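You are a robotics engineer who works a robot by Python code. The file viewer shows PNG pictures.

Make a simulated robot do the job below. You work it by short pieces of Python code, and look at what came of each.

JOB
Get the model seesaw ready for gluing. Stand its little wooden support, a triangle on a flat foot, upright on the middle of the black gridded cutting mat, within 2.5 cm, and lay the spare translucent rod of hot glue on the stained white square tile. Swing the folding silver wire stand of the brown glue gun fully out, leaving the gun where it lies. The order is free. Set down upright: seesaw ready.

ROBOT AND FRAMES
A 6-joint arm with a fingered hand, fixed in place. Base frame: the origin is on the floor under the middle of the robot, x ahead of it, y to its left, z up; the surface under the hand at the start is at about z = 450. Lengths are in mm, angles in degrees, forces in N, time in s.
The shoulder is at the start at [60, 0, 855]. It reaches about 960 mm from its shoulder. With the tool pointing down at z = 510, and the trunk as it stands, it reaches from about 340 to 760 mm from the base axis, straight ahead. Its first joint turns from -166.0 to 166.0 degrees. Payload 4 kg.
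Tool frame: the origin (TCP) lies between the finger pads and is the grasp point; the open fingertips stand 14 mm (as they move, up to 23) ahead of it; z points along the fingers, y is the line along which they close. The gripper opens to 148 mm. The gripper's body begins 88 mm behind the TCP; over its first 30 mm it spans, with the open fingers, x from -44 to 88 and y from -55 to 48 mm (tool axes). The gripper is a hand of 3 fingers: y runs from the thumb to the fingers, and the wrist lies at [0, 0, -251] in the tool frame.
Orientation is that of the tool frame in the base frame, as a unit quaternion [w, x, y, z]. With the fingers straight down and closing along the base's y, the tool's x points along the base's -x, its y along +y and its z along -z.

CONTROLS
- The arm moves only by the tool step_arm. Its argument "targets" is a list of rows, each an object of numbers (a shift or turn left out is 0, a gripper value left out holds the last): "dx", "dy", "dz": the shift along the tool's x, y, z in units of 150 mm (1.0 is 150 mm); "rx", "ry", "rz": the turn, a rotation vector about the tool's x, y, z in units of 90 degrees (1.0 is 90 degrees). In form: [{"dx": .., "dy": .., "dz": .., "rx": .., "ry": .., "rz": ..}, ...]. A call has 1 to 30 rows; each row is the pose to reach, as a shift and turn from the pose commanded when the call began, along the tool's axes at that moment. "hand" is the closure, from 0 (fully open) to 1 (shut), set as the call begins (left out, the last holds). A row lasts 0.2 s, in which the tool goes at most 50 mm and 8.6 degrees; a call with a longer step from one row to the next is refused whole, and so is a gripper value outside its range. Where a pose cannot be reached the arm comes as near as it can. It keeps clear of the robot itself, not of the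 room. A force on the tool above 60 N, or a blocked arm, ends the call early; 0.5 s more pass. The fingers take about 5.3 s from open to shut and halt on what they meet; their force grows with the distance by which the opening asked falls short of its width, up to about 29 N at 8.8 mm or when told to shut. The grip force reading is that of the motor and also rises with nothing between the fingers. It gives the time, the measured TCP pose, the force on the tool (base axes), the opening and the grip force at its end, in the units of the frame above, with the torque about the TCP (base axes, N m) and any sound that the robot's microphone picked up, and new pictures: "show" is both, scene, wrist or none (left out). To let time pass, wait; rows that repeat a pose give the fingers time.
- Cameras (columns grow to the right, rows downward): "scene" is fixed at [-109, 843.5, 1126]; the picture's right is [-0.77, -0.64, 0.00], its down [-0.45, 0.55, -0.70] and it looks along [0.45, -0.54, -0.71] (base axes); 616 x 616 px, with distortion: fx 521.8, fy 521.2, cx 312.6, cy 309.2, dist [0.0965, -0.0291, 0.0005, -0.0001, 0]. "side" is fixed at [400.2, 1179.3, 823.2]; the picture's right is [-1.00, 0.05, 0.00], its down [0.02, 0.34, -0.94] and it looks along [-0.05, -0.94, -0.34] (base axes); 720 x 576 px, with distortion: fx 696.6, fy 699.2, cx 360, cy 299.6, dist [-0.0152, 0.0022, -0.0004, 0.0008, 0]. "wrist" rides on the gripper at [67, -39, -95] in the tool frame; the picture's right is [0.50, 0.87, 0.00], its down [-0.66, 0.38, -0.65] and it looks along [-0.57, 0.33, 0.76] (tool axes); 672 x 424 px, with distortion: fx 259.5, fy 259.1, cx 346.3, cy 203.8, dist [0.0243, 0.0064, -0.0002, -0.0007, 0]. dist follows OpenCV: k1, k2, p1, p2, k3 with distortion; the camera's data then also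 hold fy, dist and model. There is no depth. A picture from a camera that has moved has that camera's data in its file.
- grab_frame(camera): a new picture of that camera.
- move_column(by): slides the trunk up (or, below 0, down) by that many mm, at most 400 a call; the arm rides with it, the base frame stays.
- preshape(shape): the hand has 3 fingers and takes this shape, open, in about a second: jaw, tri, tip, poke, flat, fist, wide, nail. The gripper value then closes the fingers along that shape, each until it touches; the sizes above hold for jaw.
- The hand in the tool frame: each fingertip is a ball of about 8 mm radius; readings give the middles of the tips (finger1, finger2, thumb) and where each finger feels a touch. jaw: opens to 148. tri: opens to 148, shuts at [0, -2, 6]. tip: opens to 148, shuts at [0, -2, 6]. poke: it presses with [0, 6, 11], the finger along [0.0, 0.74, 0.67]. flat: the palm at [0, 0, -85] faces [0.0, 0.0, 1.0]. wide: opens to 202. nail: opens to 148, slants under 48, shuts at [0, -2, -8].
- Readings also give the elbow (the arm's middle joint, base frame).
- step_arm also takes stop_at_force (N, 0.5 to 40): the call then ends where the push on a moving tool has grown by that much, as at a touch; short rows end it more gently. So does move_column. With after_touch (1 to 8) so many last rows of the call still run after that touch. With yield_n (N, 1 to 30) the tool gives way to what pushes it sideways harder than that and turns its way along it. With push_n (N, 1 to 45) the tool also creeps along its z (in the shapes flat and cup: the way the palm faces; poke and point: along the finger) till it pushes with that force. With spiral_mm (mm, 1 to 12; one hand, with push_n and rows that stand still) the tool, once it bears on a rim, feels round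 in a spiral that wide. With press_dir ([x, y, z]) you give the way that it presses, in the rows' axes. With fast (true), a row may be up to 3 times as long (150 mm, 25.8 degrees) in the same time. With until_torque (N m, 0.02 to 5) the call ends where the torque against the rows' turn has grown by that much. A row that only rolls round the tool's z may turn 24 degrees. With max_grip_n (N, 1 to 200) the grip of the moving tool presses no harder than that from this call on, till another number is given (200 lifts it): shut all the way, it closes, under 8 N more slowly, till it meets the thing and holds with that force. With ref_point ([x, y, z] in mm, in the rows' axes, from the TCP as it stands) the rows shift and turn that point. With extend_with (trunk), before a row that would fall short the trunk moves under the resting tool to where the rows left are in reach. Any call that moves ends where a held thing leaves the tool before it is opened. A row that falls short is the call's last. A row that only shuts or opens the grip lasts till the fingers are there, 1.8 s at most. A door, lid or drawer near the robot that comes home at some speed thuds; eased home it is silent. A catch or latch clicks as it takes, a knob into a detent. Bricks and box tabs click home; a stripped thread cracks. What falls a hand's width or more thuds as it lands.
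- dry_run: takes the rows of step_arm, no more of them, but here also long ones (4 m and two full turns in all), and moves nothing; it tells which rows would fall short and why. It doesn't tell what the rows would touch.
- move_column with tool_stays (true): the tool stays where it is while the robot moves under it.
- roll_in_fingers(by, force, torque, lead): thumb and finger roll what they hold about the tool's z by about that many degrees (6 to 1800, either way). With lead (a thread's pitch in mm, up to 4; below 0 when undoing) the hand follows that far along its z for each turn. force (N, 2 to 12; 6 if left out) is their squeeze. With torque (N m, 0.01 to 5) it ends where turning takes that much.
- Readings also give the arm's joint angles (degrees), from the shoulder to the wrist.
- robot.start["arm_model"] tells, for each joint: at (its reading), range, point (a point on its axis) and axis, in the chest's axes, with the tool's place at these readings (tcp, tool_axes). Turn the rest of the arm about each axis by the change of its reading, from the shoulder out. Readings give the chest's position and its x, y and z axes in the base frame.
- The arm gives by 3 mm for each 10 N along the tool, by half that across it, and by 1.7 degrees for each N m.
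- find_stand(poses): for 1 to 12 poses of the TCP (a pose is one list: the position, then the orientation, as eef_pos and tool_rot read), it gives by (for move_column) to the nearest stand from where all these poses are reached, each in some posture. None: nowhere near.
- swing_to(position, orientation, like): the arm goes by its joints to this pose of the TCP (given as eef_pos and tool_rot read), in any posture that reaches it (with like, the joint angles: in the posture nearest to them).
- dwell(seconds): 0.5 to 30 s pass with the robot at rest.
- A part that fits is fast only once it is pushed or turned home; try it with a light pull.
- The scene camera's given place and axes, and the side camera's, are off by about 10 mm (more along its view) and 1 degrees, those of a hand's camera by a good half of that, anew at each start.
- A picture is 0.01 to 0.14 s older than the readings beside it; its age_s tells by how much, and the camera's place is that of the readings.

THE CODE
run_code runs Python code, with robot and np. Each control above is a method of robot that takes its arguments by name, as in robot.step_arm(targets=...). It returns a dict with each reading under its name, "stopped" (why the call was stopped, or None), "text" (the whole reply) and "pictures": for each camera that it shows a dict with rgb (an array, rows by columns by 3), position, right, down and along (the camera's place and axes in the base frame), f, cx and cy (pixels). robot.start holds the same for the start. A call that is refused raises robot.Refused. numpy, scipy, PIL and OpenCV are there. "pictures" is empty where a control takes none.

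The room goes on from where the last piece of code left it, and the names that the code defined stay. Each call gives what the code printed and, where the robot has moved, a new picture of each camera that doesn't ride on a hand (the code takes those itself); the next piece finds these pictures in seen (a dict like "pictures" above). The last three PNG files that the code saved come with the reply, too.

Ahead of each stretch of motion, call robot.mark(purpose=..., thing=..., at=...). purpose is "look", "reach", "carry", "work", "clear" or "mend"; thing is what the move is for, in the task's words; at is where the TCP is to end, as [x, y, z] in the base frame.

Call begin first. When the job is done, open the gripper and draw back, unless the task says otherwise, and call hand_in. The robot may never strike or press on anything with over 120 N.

Request:
begin()

```text
The code runs in /workdir/runs/start0.
clock: 0.0
eef_pos: [375.2, 340.1, 682.9]
tool_rot: [0.0, 0.0, 1.0, -0.001]
ft_force: [0.0, 0.7, -0.2]
moment: [0.02, -0.02, -0.01]
grip_width: 148.0
grasp_force: 0.1
shape: jaw
fingertips: [[70.6, 40.8, 6.1], [-70.7, 40.8, 6.4], [0.2, -81.6, 6.0]]
joint angles: [-47.0, 33.2, 0.0, 110.0, -11.1, 42.8, -54.1]
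elbow: [227.7, 178.9, 1162.9]
trunk travel left (down, up): [-286.0, 304.0]
chest position: [0.2, 0.4, 854.9]
chest axes: [[1.0, 0.0004, -0.0002], [-0.0004, 1.0, -0.0012], [0.0002, 0.0012, 1.0]]
at 0 s; pictures: scene, side
```

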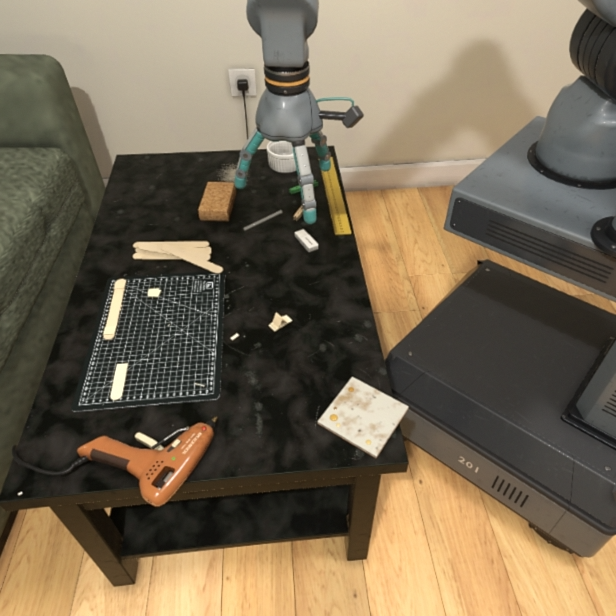

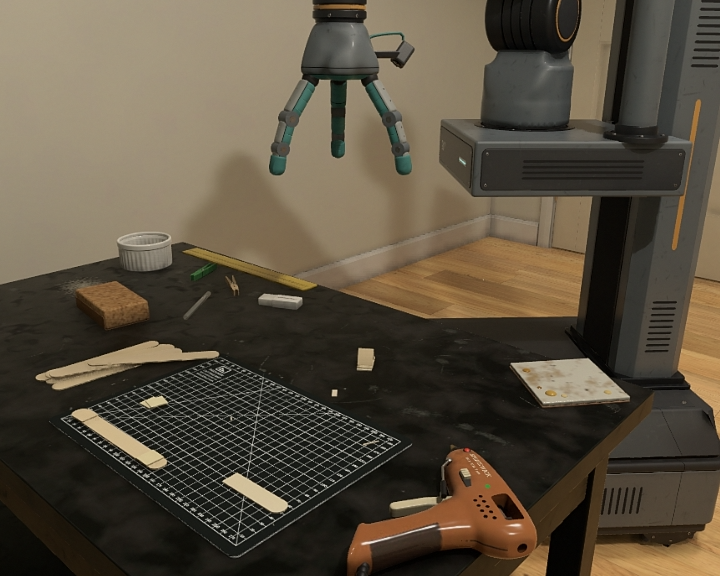

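```python
import cv2, numpy as np
from PIL import Image
print(robot.start.keys())
print({k:(v if k!='pictures' else None) for k,v in robot.start.items()})
P={}
for c in ['scene','side','wrist']:
    r=robot.grab_frame(camera=c)
    P[c]=r['pictures'][c]
    print({k:v for k,v in P[c].items() if k!='rgb'})
def crop(p,x0,y0,x1,y1,s,name):
    im=p['rgb'] if isinstance(p,dict) else p
    a=cv2.resize(np.ascontiguousarray(im[y0:y1,x0:x1]),None,fx=s,fy=s,interpolation=cv2.INTER_CUBIC)
    Image.fromarray(a).save(name)
crop(P['wrist'],0,0,672,424,2,'w.png')
crop(P['scene'],220,280,320,360,9,'a.png')
crop(P['side'],320,330,410,410,9,'b.png')
```

```text
dict_keys(['stopped', 'text', 'clock', 'eef_pos', 'tool_rot', 'ft_force', 'moment', 'grip_width', 'grasp_force', 'shape', 'fingertips', 'joint angles', 'elbow', 'trunk travel left (down, up)', 'chest position', 'chest axes', 'pictures', 'arm_model'])
{'stopped': None, 'text': 'clock: 0.0\neef_pos: [375.2, 340.1, 682.9]\ntool_rot: [0.0, 0.0, 1.0, -0.001]\nft_force: [0.0, 0.7, -0.2]\nmoment: [0.02, -0.02, -0.01]\ngrip_width: 148.0\ngrasp_force: 0.1\nshape: jaw\nfingertips: [[70.6, 40.8, 6.1], [-70.7, 40.8, 6.4], [0.2, -81.6, 6.0]]\njoint angles: [-47.0, 33.2, 0.0, 110.0, -11.1, 42.8, -54.1]\nelbow: [227.7, 178.9, 1162.9]\ntrunk travel left (down, up): [-286.0, 304.0]\nchest position: [0.2, 0.4, 854.9]\nchest axes: [[1.0, 0.0004, -0.0002], [-0.0004, 1.0, -0.0012], [0.0002, 0.0012, 1.0]]', 'clock': 0.0, 'eef_pos': [375.2, 340.1, 682.9], 'tool_rot': [0.0, 0.0, 1.0, -0.001], 'ft_force': [0.0, 0.7, -0.2], 'moment': [0.02, -0.02, -0.01], 'grip_width': 148.0, 'grasp_force': 0.1, 'shape': 'jaw', 'fingertips': [[70.6, 40.8, 6.1], [-70.7, 40.8, 6.4], [0.2, -81.6, 6.0]], 'joint angles': [-47.0, 33.2, 0.0, 110.0, -11.1, 42.8, -54.1], 'elbow':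 [227.7, 178.9, 1162.9], 'trunk travel left (down, up)': [-286.0, 304.0], 'chest position': [0.2, 0.4, 854.9], 'chest axes': [[1.0, 0.0004, -0.0002], [-0.0004, 1.0, -0.0012], [0.0002, 0.0012, 1.0]], 'pictures': None, 'arm_model': {'at': [-47.02, 33.19, 0.0, 109.98, -11.09, 42.77, -54.08], 'range': [[-164.0, 164.0], [-84.0, 118.0], [0.0, 0.0], [2.0, 147.0], [-164.0, 164.0], [-164.0, 164.0], [-172.0, 172.0]], 'point': [[59.9, -0.8, -165.5], [59.8, -1.0, 0.5], [103.7, 46.0, 99.0], [227.6, 178.8, 308.3], [288.9, 244.6, 251.1], [375.6, 337.8, 81.4], [375.6, 337.9, 11.4]], 'axis': [[0.0002, 0.0012, -1.0], [-0.7316, 0.6817, 0.0006], [0.0, 0.0, 0.0], [-0.7316, 0.6817, 0.0006], [0.4087, 0.4394, -0.7999], [-0.5081, 0.7016, -0.4995], [0.0003, 0.0012, -1.0]], 'slides': [False, False, False, False, False, False, False], 'tcp': [375.7, 338.1, -169.3], 'tool_axes': [[-1.0, -0.0004, -0.0003], [-0.0004, 1.0, 0.0012], [0.0003, 0.0012, -1.0]]}}
{'position': array([-109. ,  843.5, 1126. ]), 'right': array([-0.7719, -0.6357,  0.    ]), 'down': array([-0.4541,  0.5513, -0.6999]), 'along': array([ 0.445 , -0.5402, -0.7142]), 'f': 521.8, 'cx': 312.6, 'cy': 309.2, 'fy': 521.2, 'dist': array([ 0.0965, -0.0291,  0.0005, -0.0001,  0.    ]), 'model': 'radial', 'age_s': 0.11}
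{'position': array([ 400.2, 1179.3,  823.2]), 'right': array([-0.9987,  0.0519,  0.    ]), 'down': array([ 0.0179,  0.3437, -0.9389]), 'along': array([-0.0487, -0.9376, -0.3442]), 'f': 696.6, 'cx': 360.0, 'cy': 299.6, 'fy': 699.2, 'dist': array([-0.0152,  0.0022, -0.0004,  0.0008,  0.    ]), 'model': 'radial', 'age_s': 0.081}
{'position': array([308.9, 300.4, 778.2]), 'right': array([-0.5004,  0.8658, -0.0014]), 'down': array([0.655 , 0.3797, 0.6534]), 'along': array([ 0.5662,  0.326 , -0.757 ]), 'f': 259.5, 'cx': 346.3, 'cy': 203.8, 'fy': 259.1, 'dist': array([ 0.0243,  0.0064, -0.0002, -0.0007,  0.    ]), 'model': 'radial', 'age_s': 0.083}
at 0 s; pictures: w.png, a.png, b.png
```

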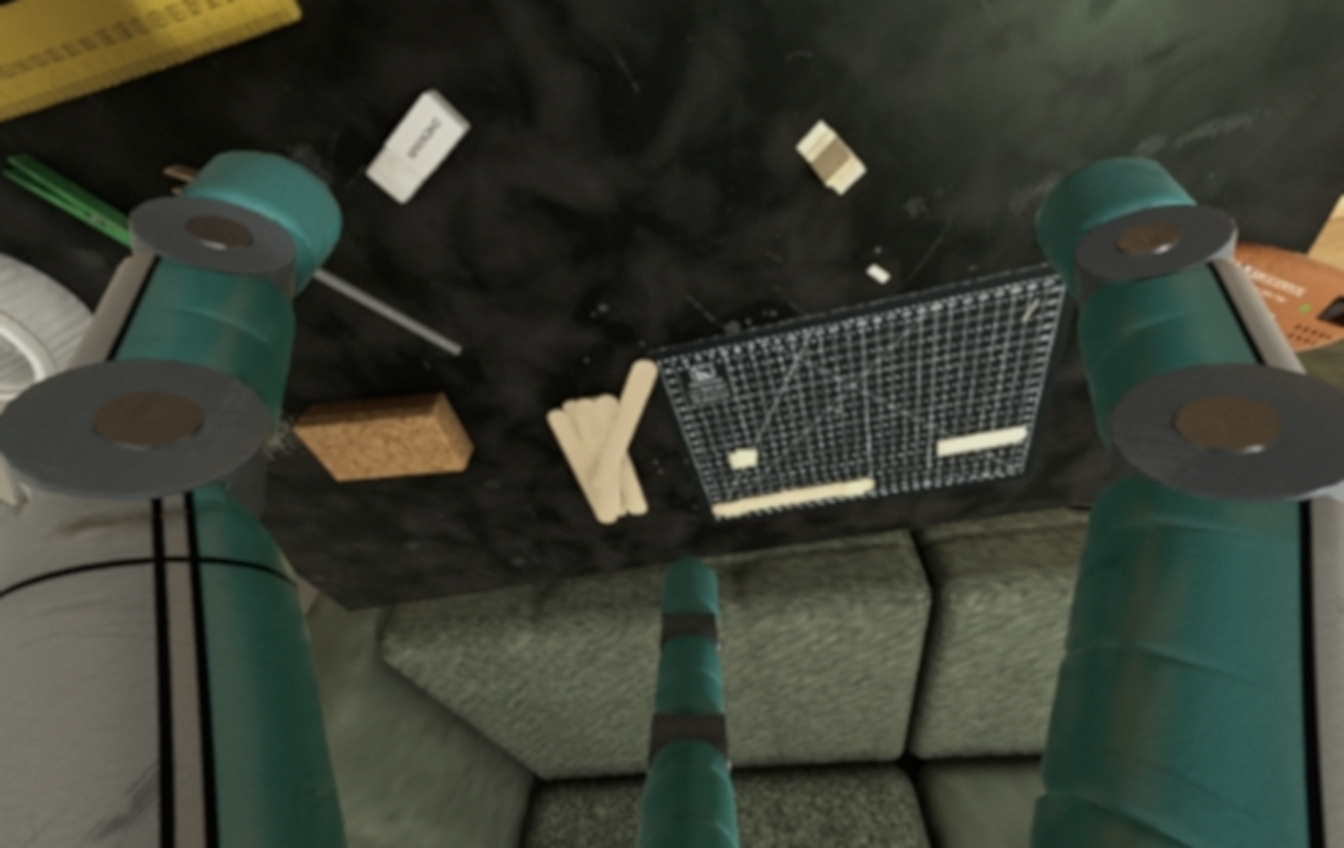

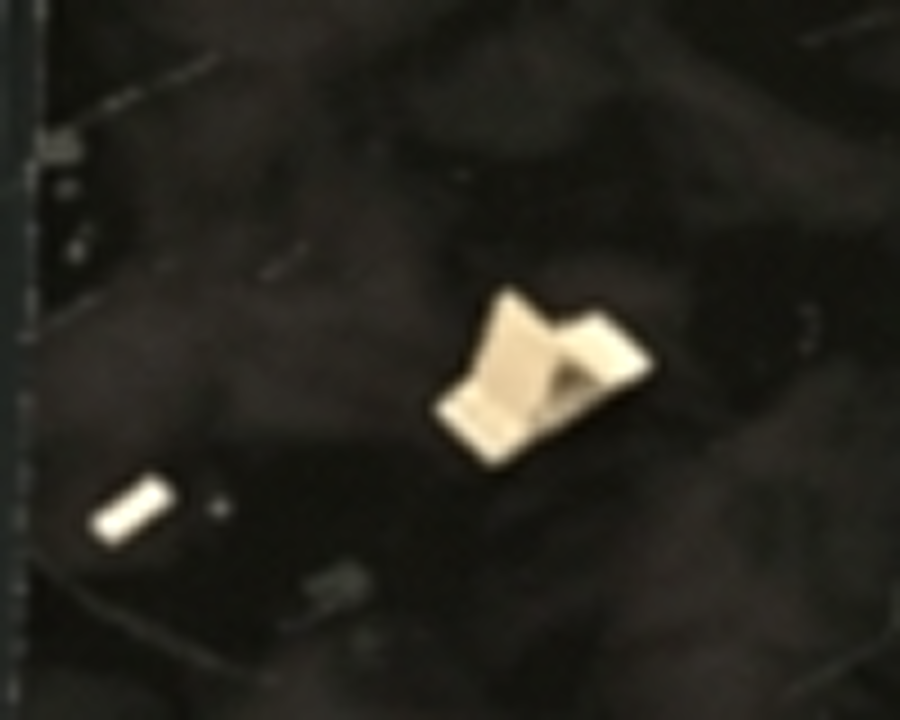

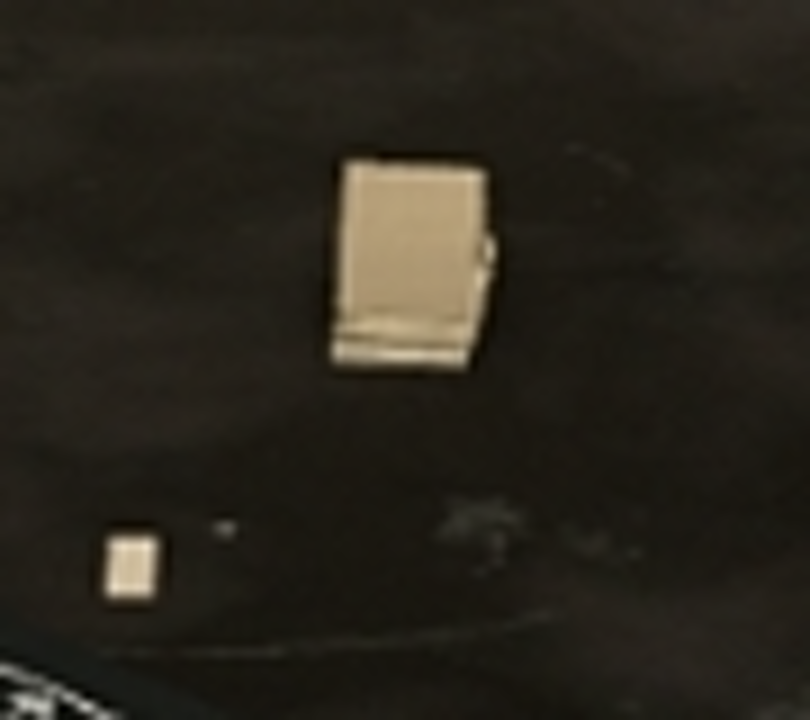

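```python
def avg(cam,n=8):
    ims=[]
    for i in range(n):
        p=robot.grab_frame(camera=cam)['pictures'][cam]; ims.append(p['rgb'].astype(np.float32))
    p=dict(p); p['rgb']=np.clip(np.mean(ims,0)+.5,0,255).astype(np.uint8); return p
for c in ['scene','side','wrist']: P[c]=avg(c)
P0=dict(P)
crop(P['scene'],60,400,230,520,7,'a.png')
crop(P['side'],340,430,550,576,6,'b.png')
crop(P['scene'],125,410,200,465,15,'c.png')
```

```text
at 0 s; pictures: a.png, b.png, c.png
```

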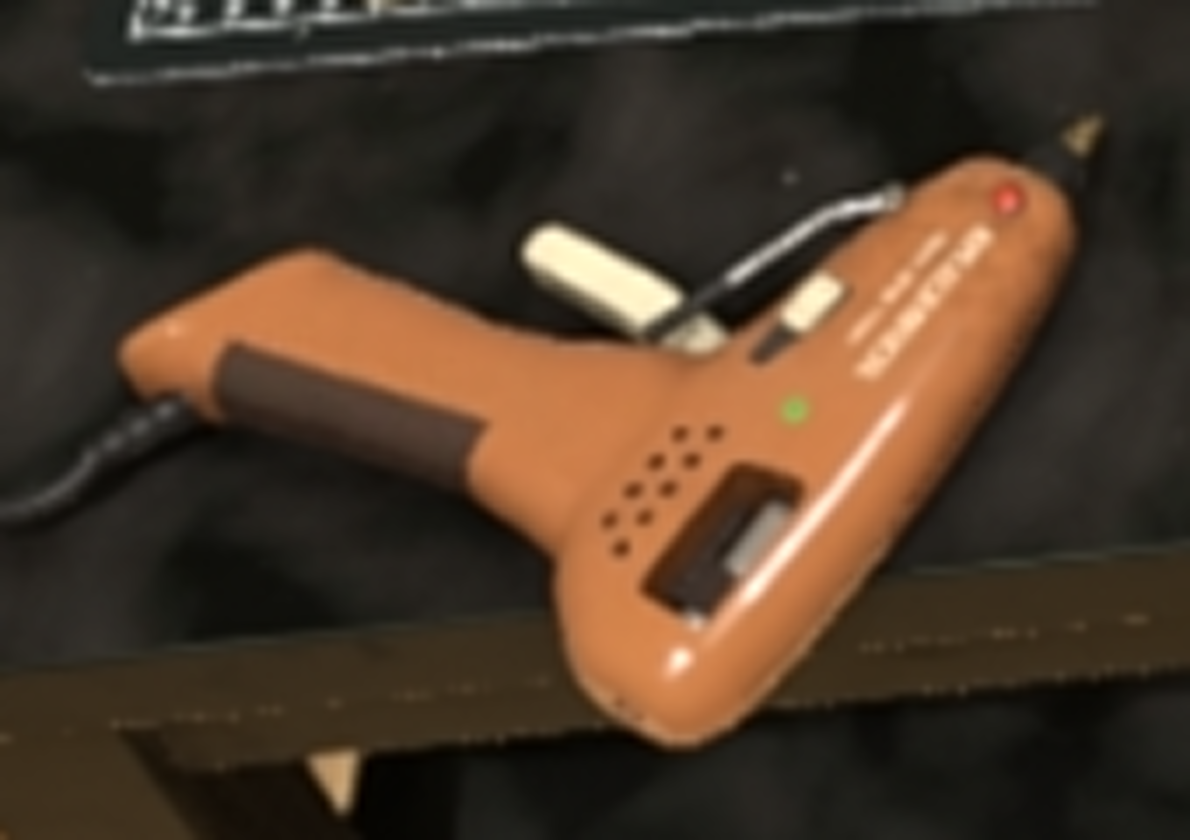

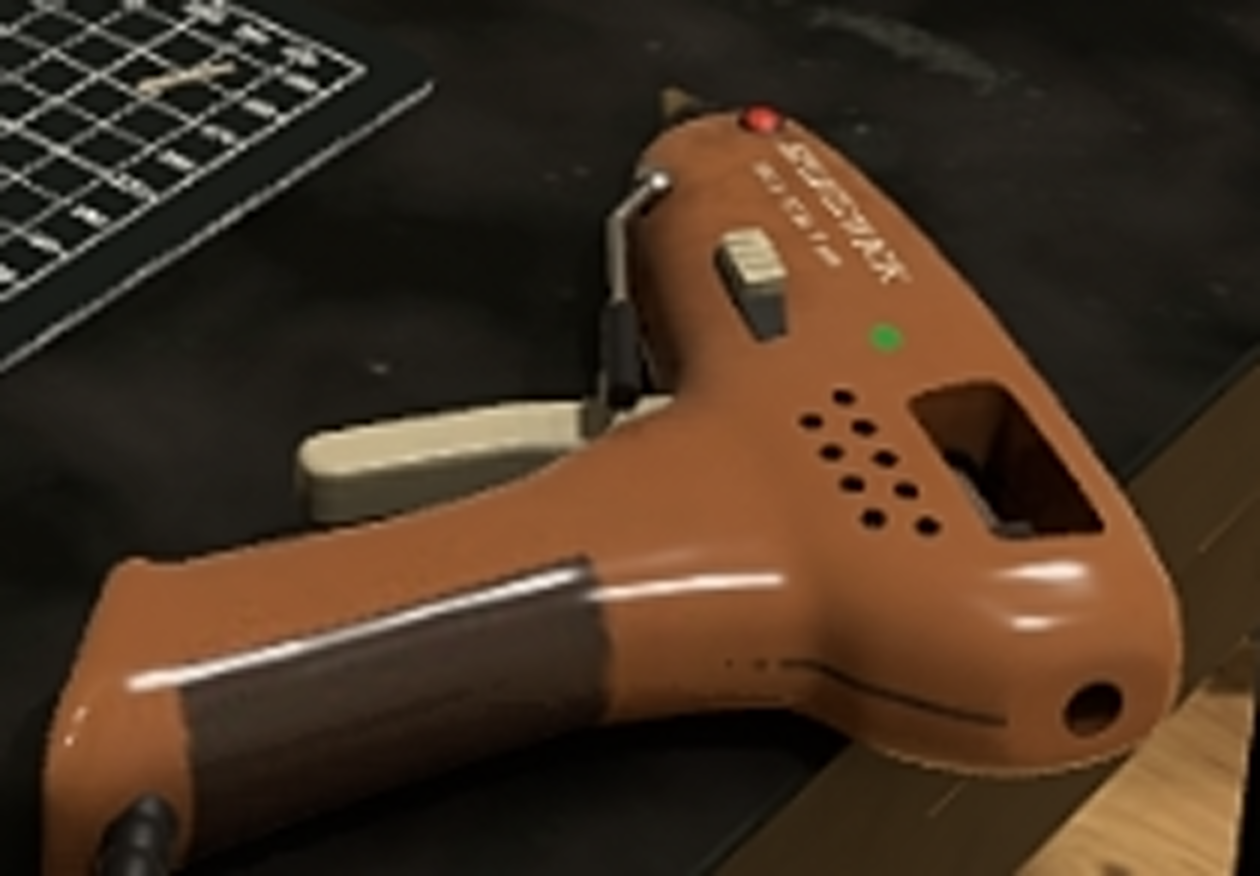

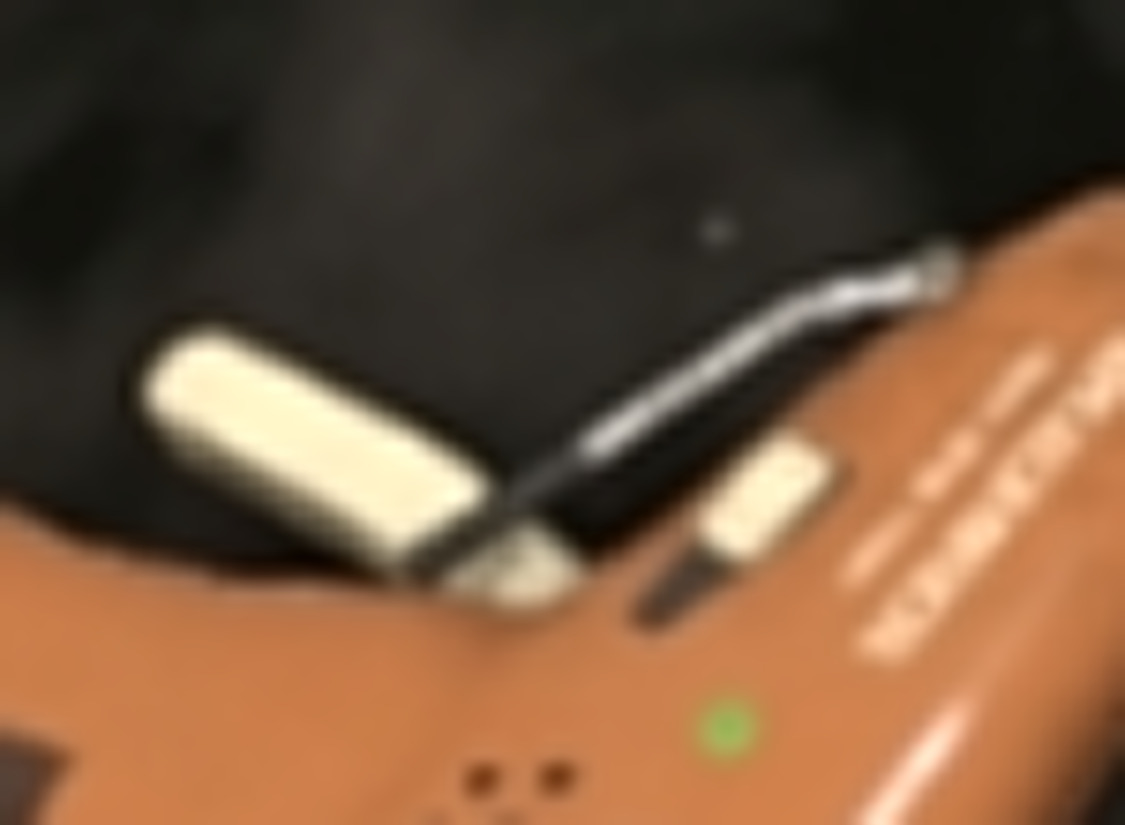

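```python
from scipy.spatial.transform import Rotation as Rot
def camR(p): 
    R=np.array([p['right'],p['down'],p['along']],float); u,s,vt=np.linalg.svd(R); return u@vt
def K(p): return np.array([[p['f'],0,p['cx']],[0,p['fy'],p['cy']],[0,0,1.]])
def ray(p,uv):
    n=cv2.undistortPoints(np.array([[uv]],float),K(p),np.array(p['dist'],float))[0,0]
    d=camR(p).T@np.array([n[0],n[1],1.]); return np.array(p['position'],float),d/np.linalg.norm(d)
def onz(p,uv,z):
    o,d=ray(p,uv); return o+d*(z-o[2])/d[2]
def proj(p,X):
    X=np.atleast_2d(np.array(X,float)); Xc=(X-p['position'])@camR(p).T
    return cv2.projectPoints(Xc,np.zeros(3),np.zeros(3),K(p),np.array(p['dist'],float))[0][:,0]
def tri(obs):
    A=np.zeros((3,3));b=np.zeros(3);rs=[]
    for p,uv in obs:
        o,d=ray(p,uv);M=np.eye(3)-np.outer(d,d);A+=M;b+=M@o;rs.append((o,M))
    X=np.linalg.solve(A,b); return X,[round(float(np.linalg.norm(M@(X-o))),1) for o,M in rs]
def gcrop(p,x0,y0,x1,y1,s,name,step=10,pts=None,gam=1.0):
    im=p['rgb'] if isinstance(p,dict) else p
    a=cv2.resize(np.ascontiguousarray(im[y0:y1,x0:x1]),None,fx=s,fy=s,interpolation=cv2.INTER_CUBIC)
    if gam!=1: a=(255*(a/255.)**gam).astype(np.uint8)
    for x in range((x0//step+1)*step,x1,step):
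        X=int((x-x0+.5)*s); cv2.line(a,(X,0),(X,8),(0,255,255),1); cv2.putText(a,str(x),(X-12,20),0,.4,(0,255,255),1)
    for y in range((y0//step+1)*step,y1,step):
        Y=int((y-y0+.5)*s); cv2.line(a,(0,Y),(8,Y),(0,255,255),1); cv2.putText(a,str(y),(10,Y+4),0,.4,(0,255,255),1)
    if pts is not None:
        for u,v in pts: cv2.circle(a,(int((u-x0+.5)*s),int((v-y0+.5)*s)),2,(255,0,255),-1)
    Image.fromarray(a).save(name)
np.set_printoptions(precision=2,suppress=True)
gcrop(P['scene'],60,230,260,430,6,'a.png')
gcrop(P['side'],30,330,430,570,3,'b.png',20)
gcrop(P['wrist'],300,110,550,280,5,'c.png',20)
```

```text
at 0 s; pictures: a.png, b.png, c.png
```

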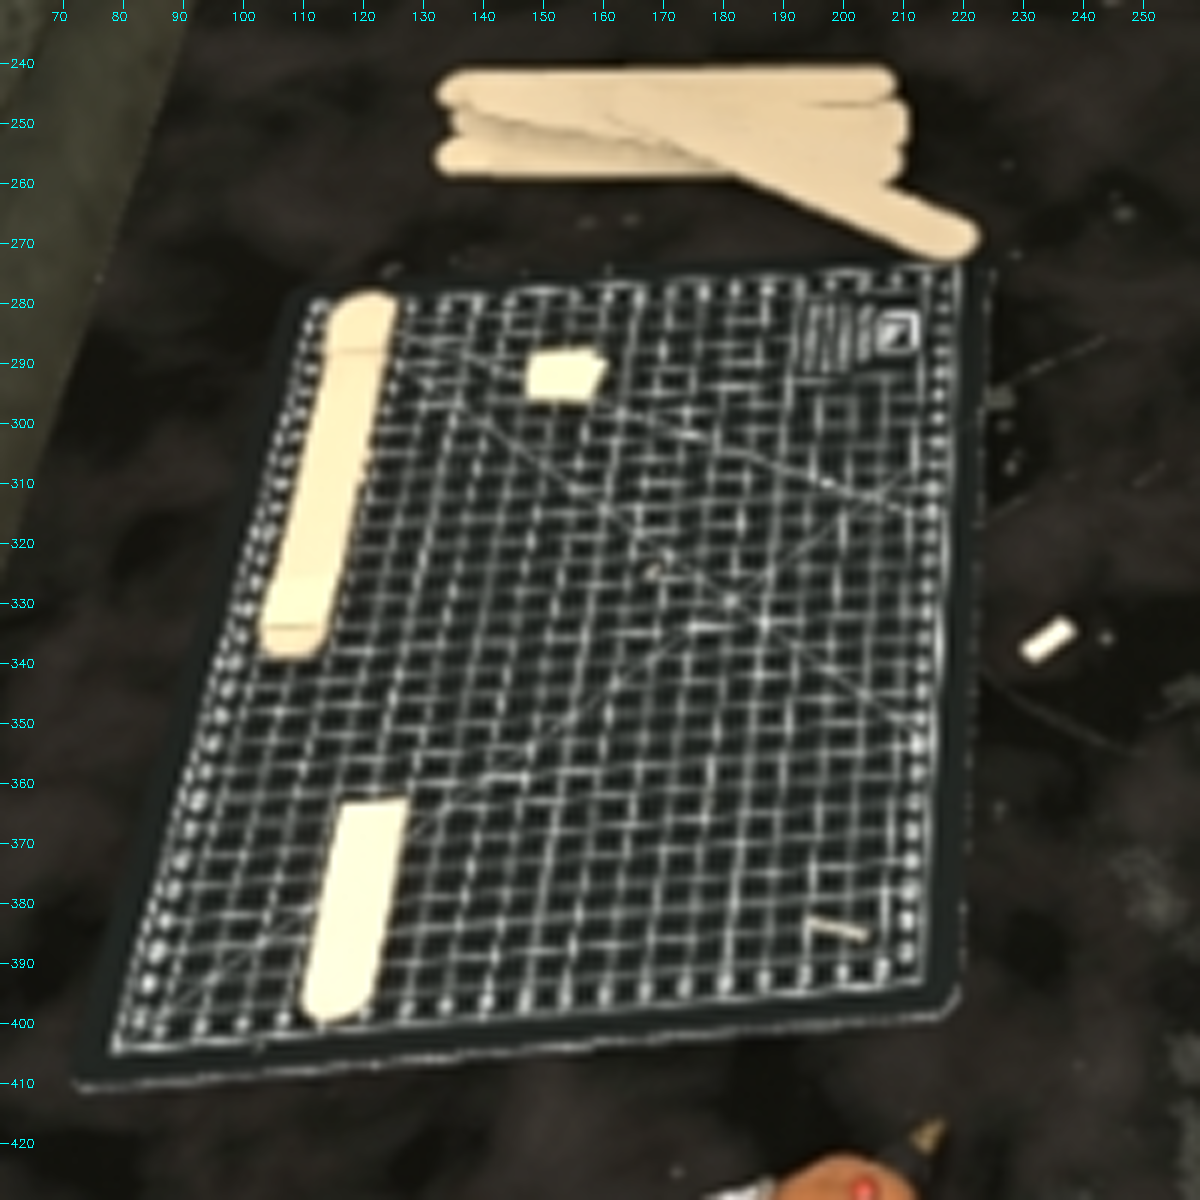

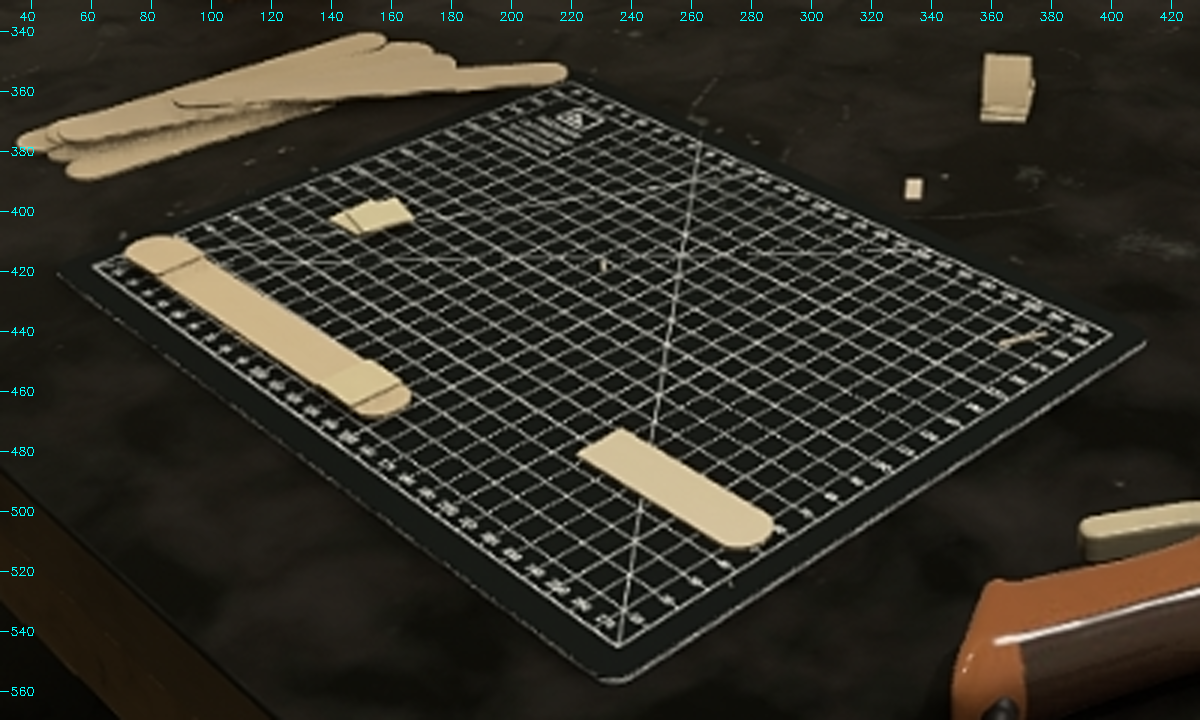

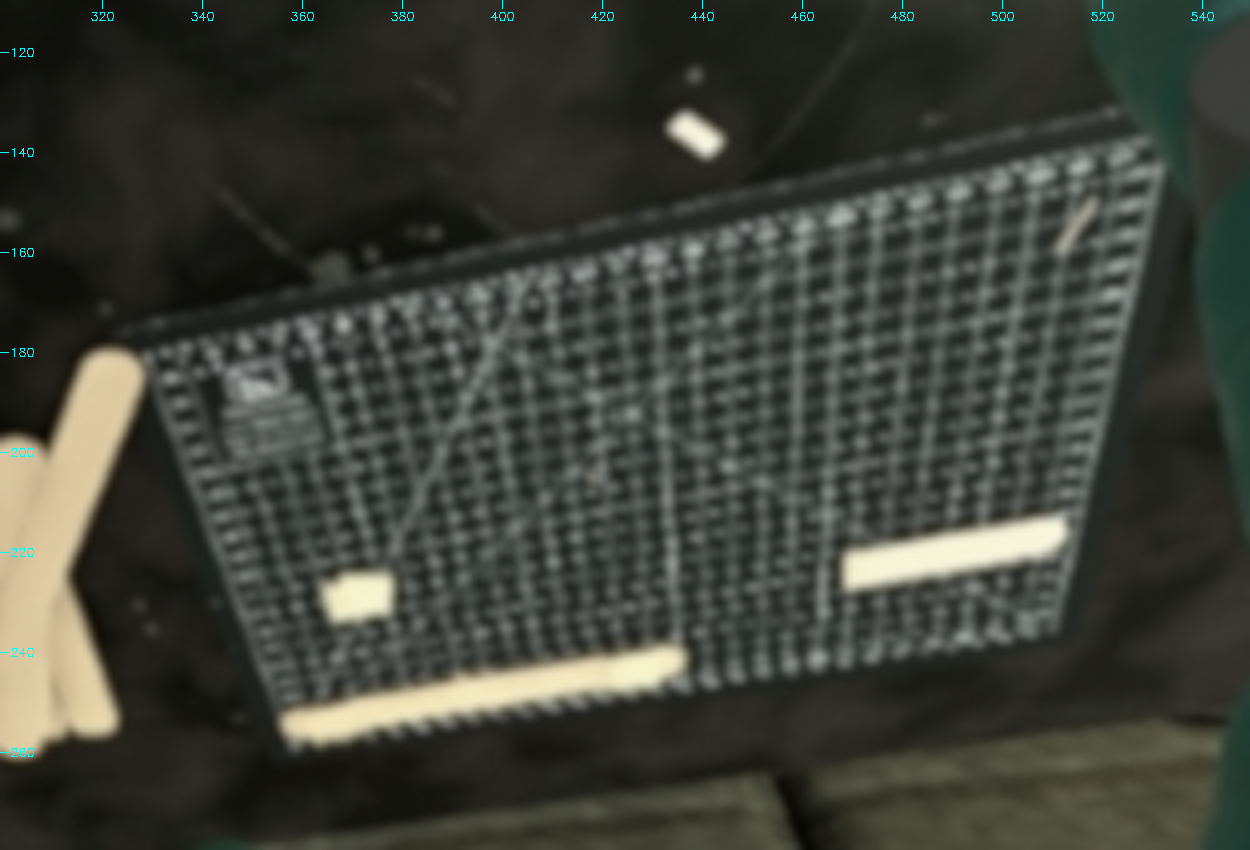

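```python
gcrop(P['scene'],190,130,370,270,7,'a.png')
gcrop(P['side'],60,120,430,340,3,'b.png',20)
gcrop(P['wrist'],0,0,260,260,4,'c.png',20)
```

```text
at 0 s; pictures: a.png, b.png, c.png
```

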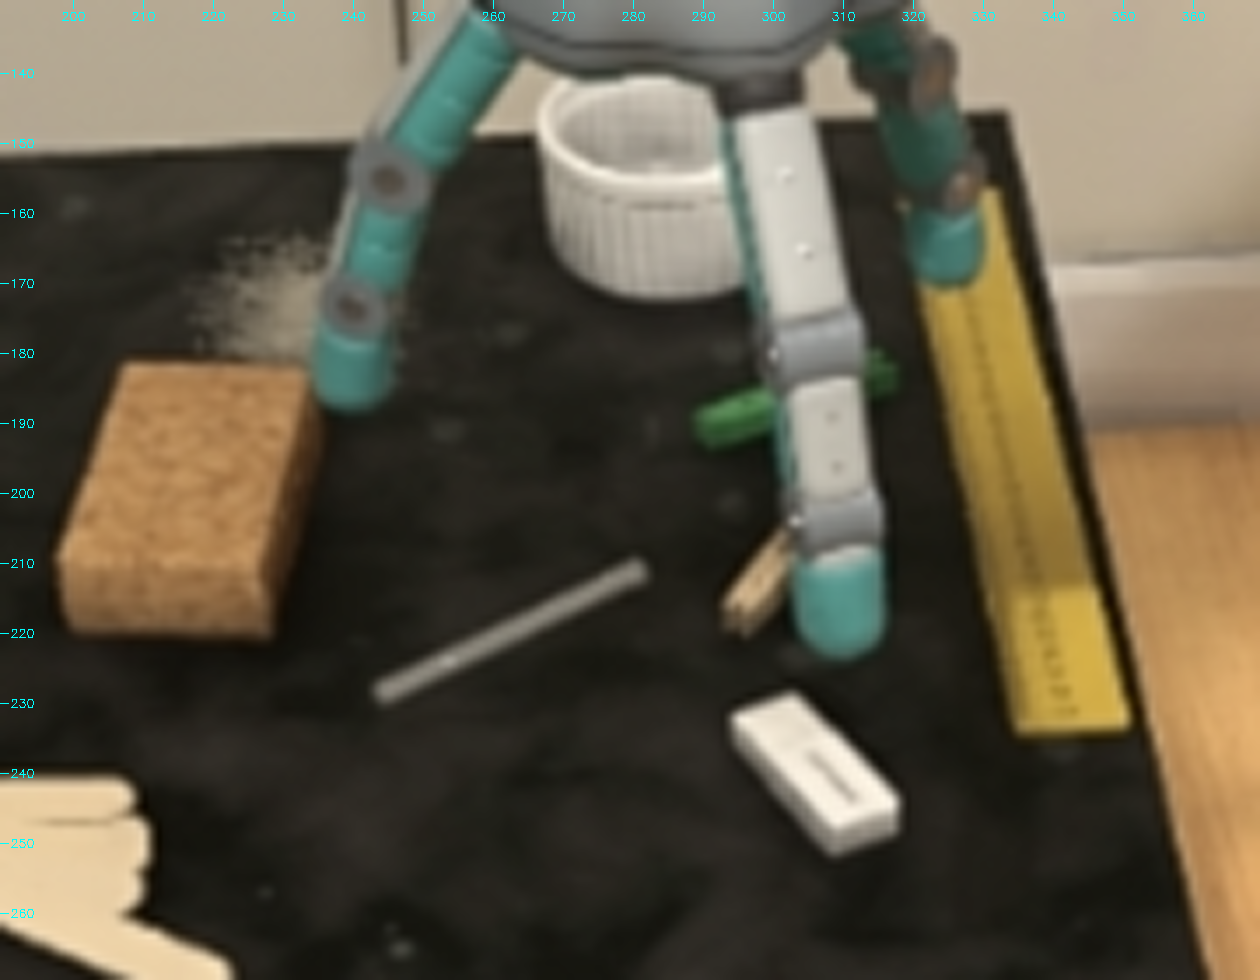

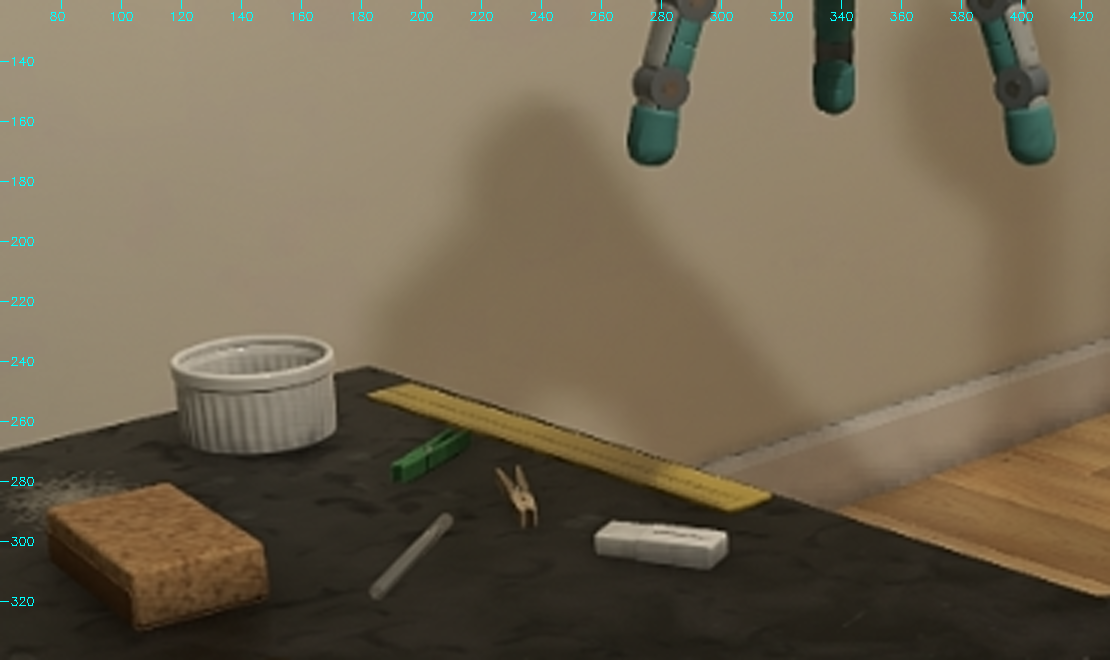

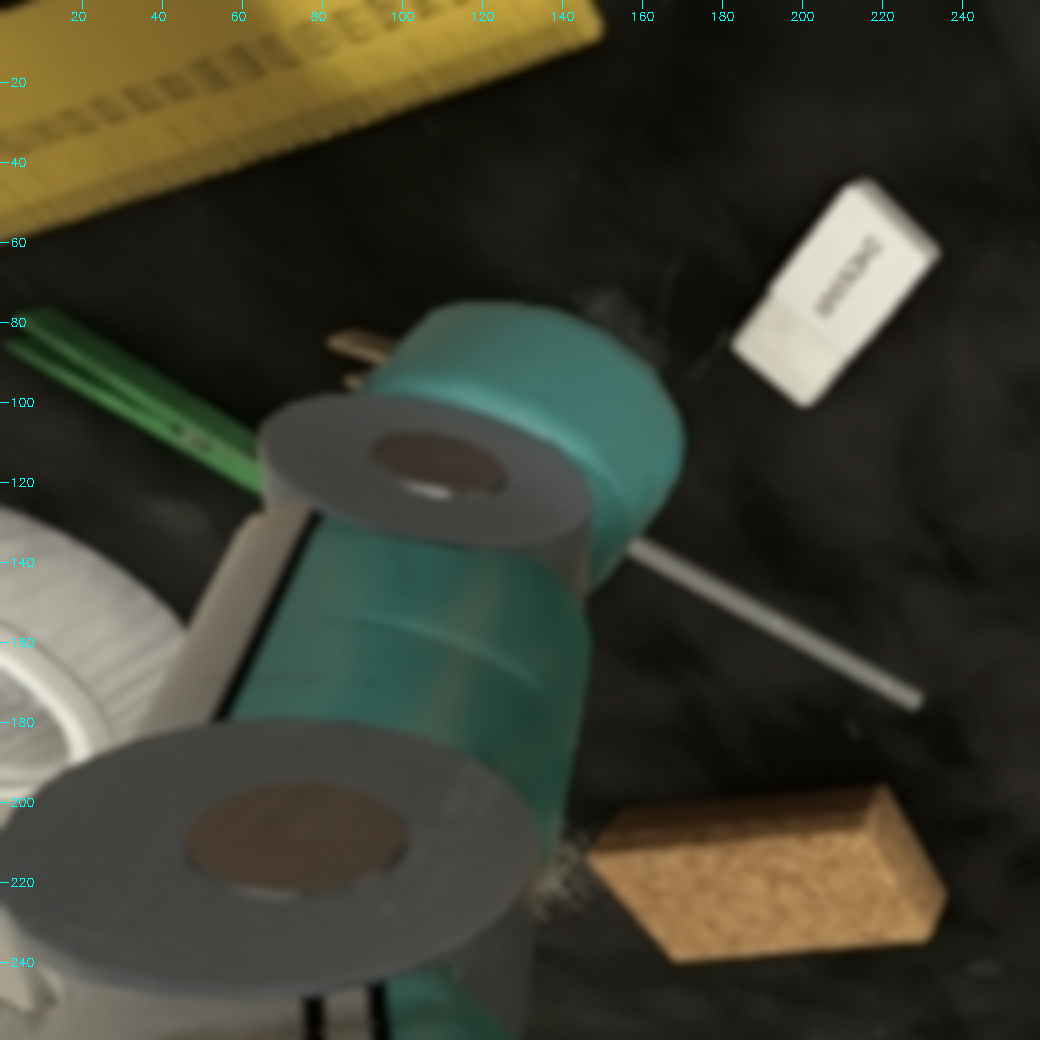

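```python
from scipy.optimize import least_squares
def q2R(q): return Rot.from_quat([q[1],q[2],q[3],q[0]]).as_matrix()
def R2q(R): q=Rot.from_matrix(R).as_quat(); return [q[3],q[0],q[1],q[2]]
S=robot.start
T0=(np.array(S['eef_pos']),q2R(S['tool_rot']))
P0['wrist']['T']=T0
for c in P0: P0[c]['cam']=c
OBS=[] # (name, pic, uv, sigma)
def add(n,sc=None,si=None,wr=None,s=0.6):
    for c,uv in (('scene',sc),('side',si),('wrist',wr)):
        if uv is not None: OBS.append((n,P0[c],np.array(uv,float),s))
add('A',(111.7,279.7),(60.5,418.2),(358.1,259.5),1.)
add('B',(219.5,273.7),(218.8,357.5),(328.1,179.9))
add('C',(213.2,393.2),(400.2,440.8))
add('D',(78.3,404.8),(235.8,544.8),(511.5,235.9))
add('chip',(234.2,336.2),(333.8,392.2),(438.7,136.5),.4)
add('dot',(243.8,335.7),(344.5,388.2),(438.5,124.5),.4)
add('X',(181.3,329.5),(256.2,415.2),(425.9,191.7))
add('spl',(198.8,384.2),(370.5,442.5),(514.7,154.9))
add('spl2',(168.3,324.7),(230.8,417.8),(418.3,204.5))
add('rodn',(243.6,228.6),(184.5,317.5),(229.3,175.3))
add('rodf',(281.5,210.8),(208.8,292.2))
add('rul1',(351.1,233.4),(316.8,285.2))
add('rul2',(334.9,234.2),(303.8,289.5),(150.5,8.8),1.)
add('red',(203.6,428.1),(466.3,449.3),s=.4)
add('green',(172.9,458.1),(487.2,485.8),s=.4)
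add('f2',(239.8,183.1),(276.8,167.2),s=.8)
add('f1',(309.5,217.4),(403.2,166.8),s=.8)
add('th',(324.6,165.5),(337.2,150.8),s=.8)
KNOWN={n:T0[0]+T0[1]@np.array(t) for n,t in zip(['f1','f2','th'],S['fingertips'])}
ZREL={'A':2.5,'B':2.5,'C':2.5,'D':2.5,'X':2.5,'dot':0.2,'chip':1.2,'rul1':1,'rul2':1,'rodn':3.5,'rodf':3.5,'spl':3,'spl2':3}
CAL={c:np.zeros(6) for c in ['scene','side','wrist']}
def corr(p,cal=None):
    cal=CAL[p['cam']] if cal is None else cal
    R=camR(p); q=dict(p); q['position']=np.array(p['position'])+R.T@cal[:3]
    R2=Rot.from_rotvec(np.radians(cal[3:])).as_matrix()@R
    q['right'],q['down'],q['along']=R2; return q
def BA(zprior=(450,4),verbose=True,extra=None):
    global PT,ZT
    names=sorted({o[0] for o in OBS}-set(KNOWN))
    x0=[CAL[c] for c in CAL]+[[zprior[0]]]
    for n in names:
        ob=[(corr(o[1]),o[2]) for o in OBS if o[0]==n]
        x0.append(tri(ob)[0] if len(ob)>1 else onz(ob[0][0],ob[0][1],450))
    x0=np.concatenate(x0)
    def un(x):
        cal={c:x[6*i:6*i+6] for i,c in enumerate(CAL)}; pt=dict(KNOWN); pt.update({n:x[19+3*i:22+3*i] for i,n in enumerate(names)}); return cal,x[18],pt
    def f(x):
        cal,zt,pt=un(x); r=[]; cache={}
        for n,p,uv,s in OBS:
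            if id(p) not in cache: cache[id(p)]=corr(p,cal[p['cam']])
            r+=list((proj(cache[id(p)],pt[n])[0]-uv)/s)
        for c in cal:
            k=.55 if c=='wrist' else 1
            r+=list(cal[c]/(k*np.array([6,6,10,.7,.7,.7])))
        r.append((zt-zprior[0])/zprior[1])
        for n,z in ZREL.items():
            if n in pt: r.append((pt[n][2]-zt-z)/.7)
        if extra: r+=extra(pt,zt)
        return np.array(r)
    s=least_squares(f,x0,loss='soft_l1',f_scale=2); cal,ZT,PT=un(s.x); CAL.update(cal)
    if verbose:
        print(CAL,ZT,'cost',s.cost)
        rr=f(s.x)
        for n in PT: print(n,PT[n],[ (o[1]['cam'][:2],np.round(rr[2*i:2*i+2]*o[3],1).tolist()) for i,o in enumerate(OBS) if o[0]==n])
BA()
for a,b in ['AB','BC','CD','DA','AC','BD']: print(a,b,np.linalg.norm(PT[a]-PT[b]))
gcrop(P['scene'],305,365,425,470,8,'a.png')
gcrop(P['side'],495,340,655,420,7,'b.png')
gcrop(P['wrist'],380,45,450,110,12,'c.png')
```

```text
{'scene': array([-14.29,   4.43,  -0.91,   0.02,   0.43,   0.1 ]), 'side': array([ 2.71,  9.2 , 19.25,  0.1 , -0.26,  0.19]), 'wrist': array([ 1.67, -2.43,  6.95, -0.04,  0.1 ,  0.16])} 449.8362381274494 cost 14.226870822759675
f1 [304.6  380.89 676.72] [('sc', [-0.3, -0.2]), ('si', [-0.3, -0.0])]
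f2 [445.9  380.89 676.42] [('sc', [0.1, -0.2]), ('si', [0.1, 0.5])]
th [375.   258.49 677.06] [('sc', [-0.1, 0.5]), ('si', [0.5, -0.0])]
A [663.31 533.55 452.44] [('sc', [0.5, 0.1]), ('si', [-0.3, 0.1]), ('wr', [0.2, -0.1])]
B [522.87 392.89 451.82] [('sc', [-0.0, -0.0]), ('si', [0.3, -0.3]), ('wr', [-0.0, 0.5])]
C [324.99 590.58 452.27] [('sc', [-0.1, -0.1]), ('si', [0.1, -0.0])]
D [465.19 731.76 452.76] [('sc', [-0.0, -0.1]), ('si', [0.1, 0.2]), ('wr', [-0.2, -0.2])]
X [466.14 534.85 452.06] [('sc', [0.0, 0.1]), ('si', [0.2, -0.1]), ('wr', [-0.2, 0.5])]
chip [386.26 486.94 450.97] [('sc', [-0.1, -0.2]), ('si', [0.1, 0.0]), ('wr', [-0.0, -0.1])]
dot [374.33 475.63 449.92] [('sc', [-0.0, 0.2]), ('si', [-0.0, -0.2]), ('wr', [-0.1, 0.0])]
green [269.63 706.73 481.43] [('sc', [0.0, 0.2]), ('si', [-0.1, -0.1])]
red [274.58 649.5  478.54] [('sc', [-0.0, -0.1]), ('si', [0.1, 0.1])]
rodf [568.77 164.07 453.52] [('sc', [0.2, -0.1]), ('si', [-0.1, 0.3])]
rodn [587.42 262.9  453.08] [('sc', [0.1, 0.0]), ('si', [-0.0, -0.3]), ('wr', [0.1, 0.0])]
rul1 [405.58 128.37 450.62] [('sc', [-0.3, -0.2]), ('si', [0.2, -0.1])]
rul2 [428.52 151.26 451.04] [('sc', [0.6, -0.3]), ('si', [-1.7, 0.4]), ('wr', [0.5, -0.6])]
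spl [354.06 594.   453.28] [('sc', [-0.1, 0.2]), ('si', [-0.4, 0.1]), ('wr', [0.1, -0.6])]
spl2 [491.34 541.31 452.98] [('sc', [0.4, -0.1]), ('si', [-0.1, 0.2]), ('wr', [0.1, 0.2])]
A B 198.76227449266617
B C 279.7067515463875
C D 198.9726303638844
D A 280.2414372337195
A C 343.08427941064014
B D 343.74483014706095
at 0 s; pictures: a.png, b.png, c.png
```

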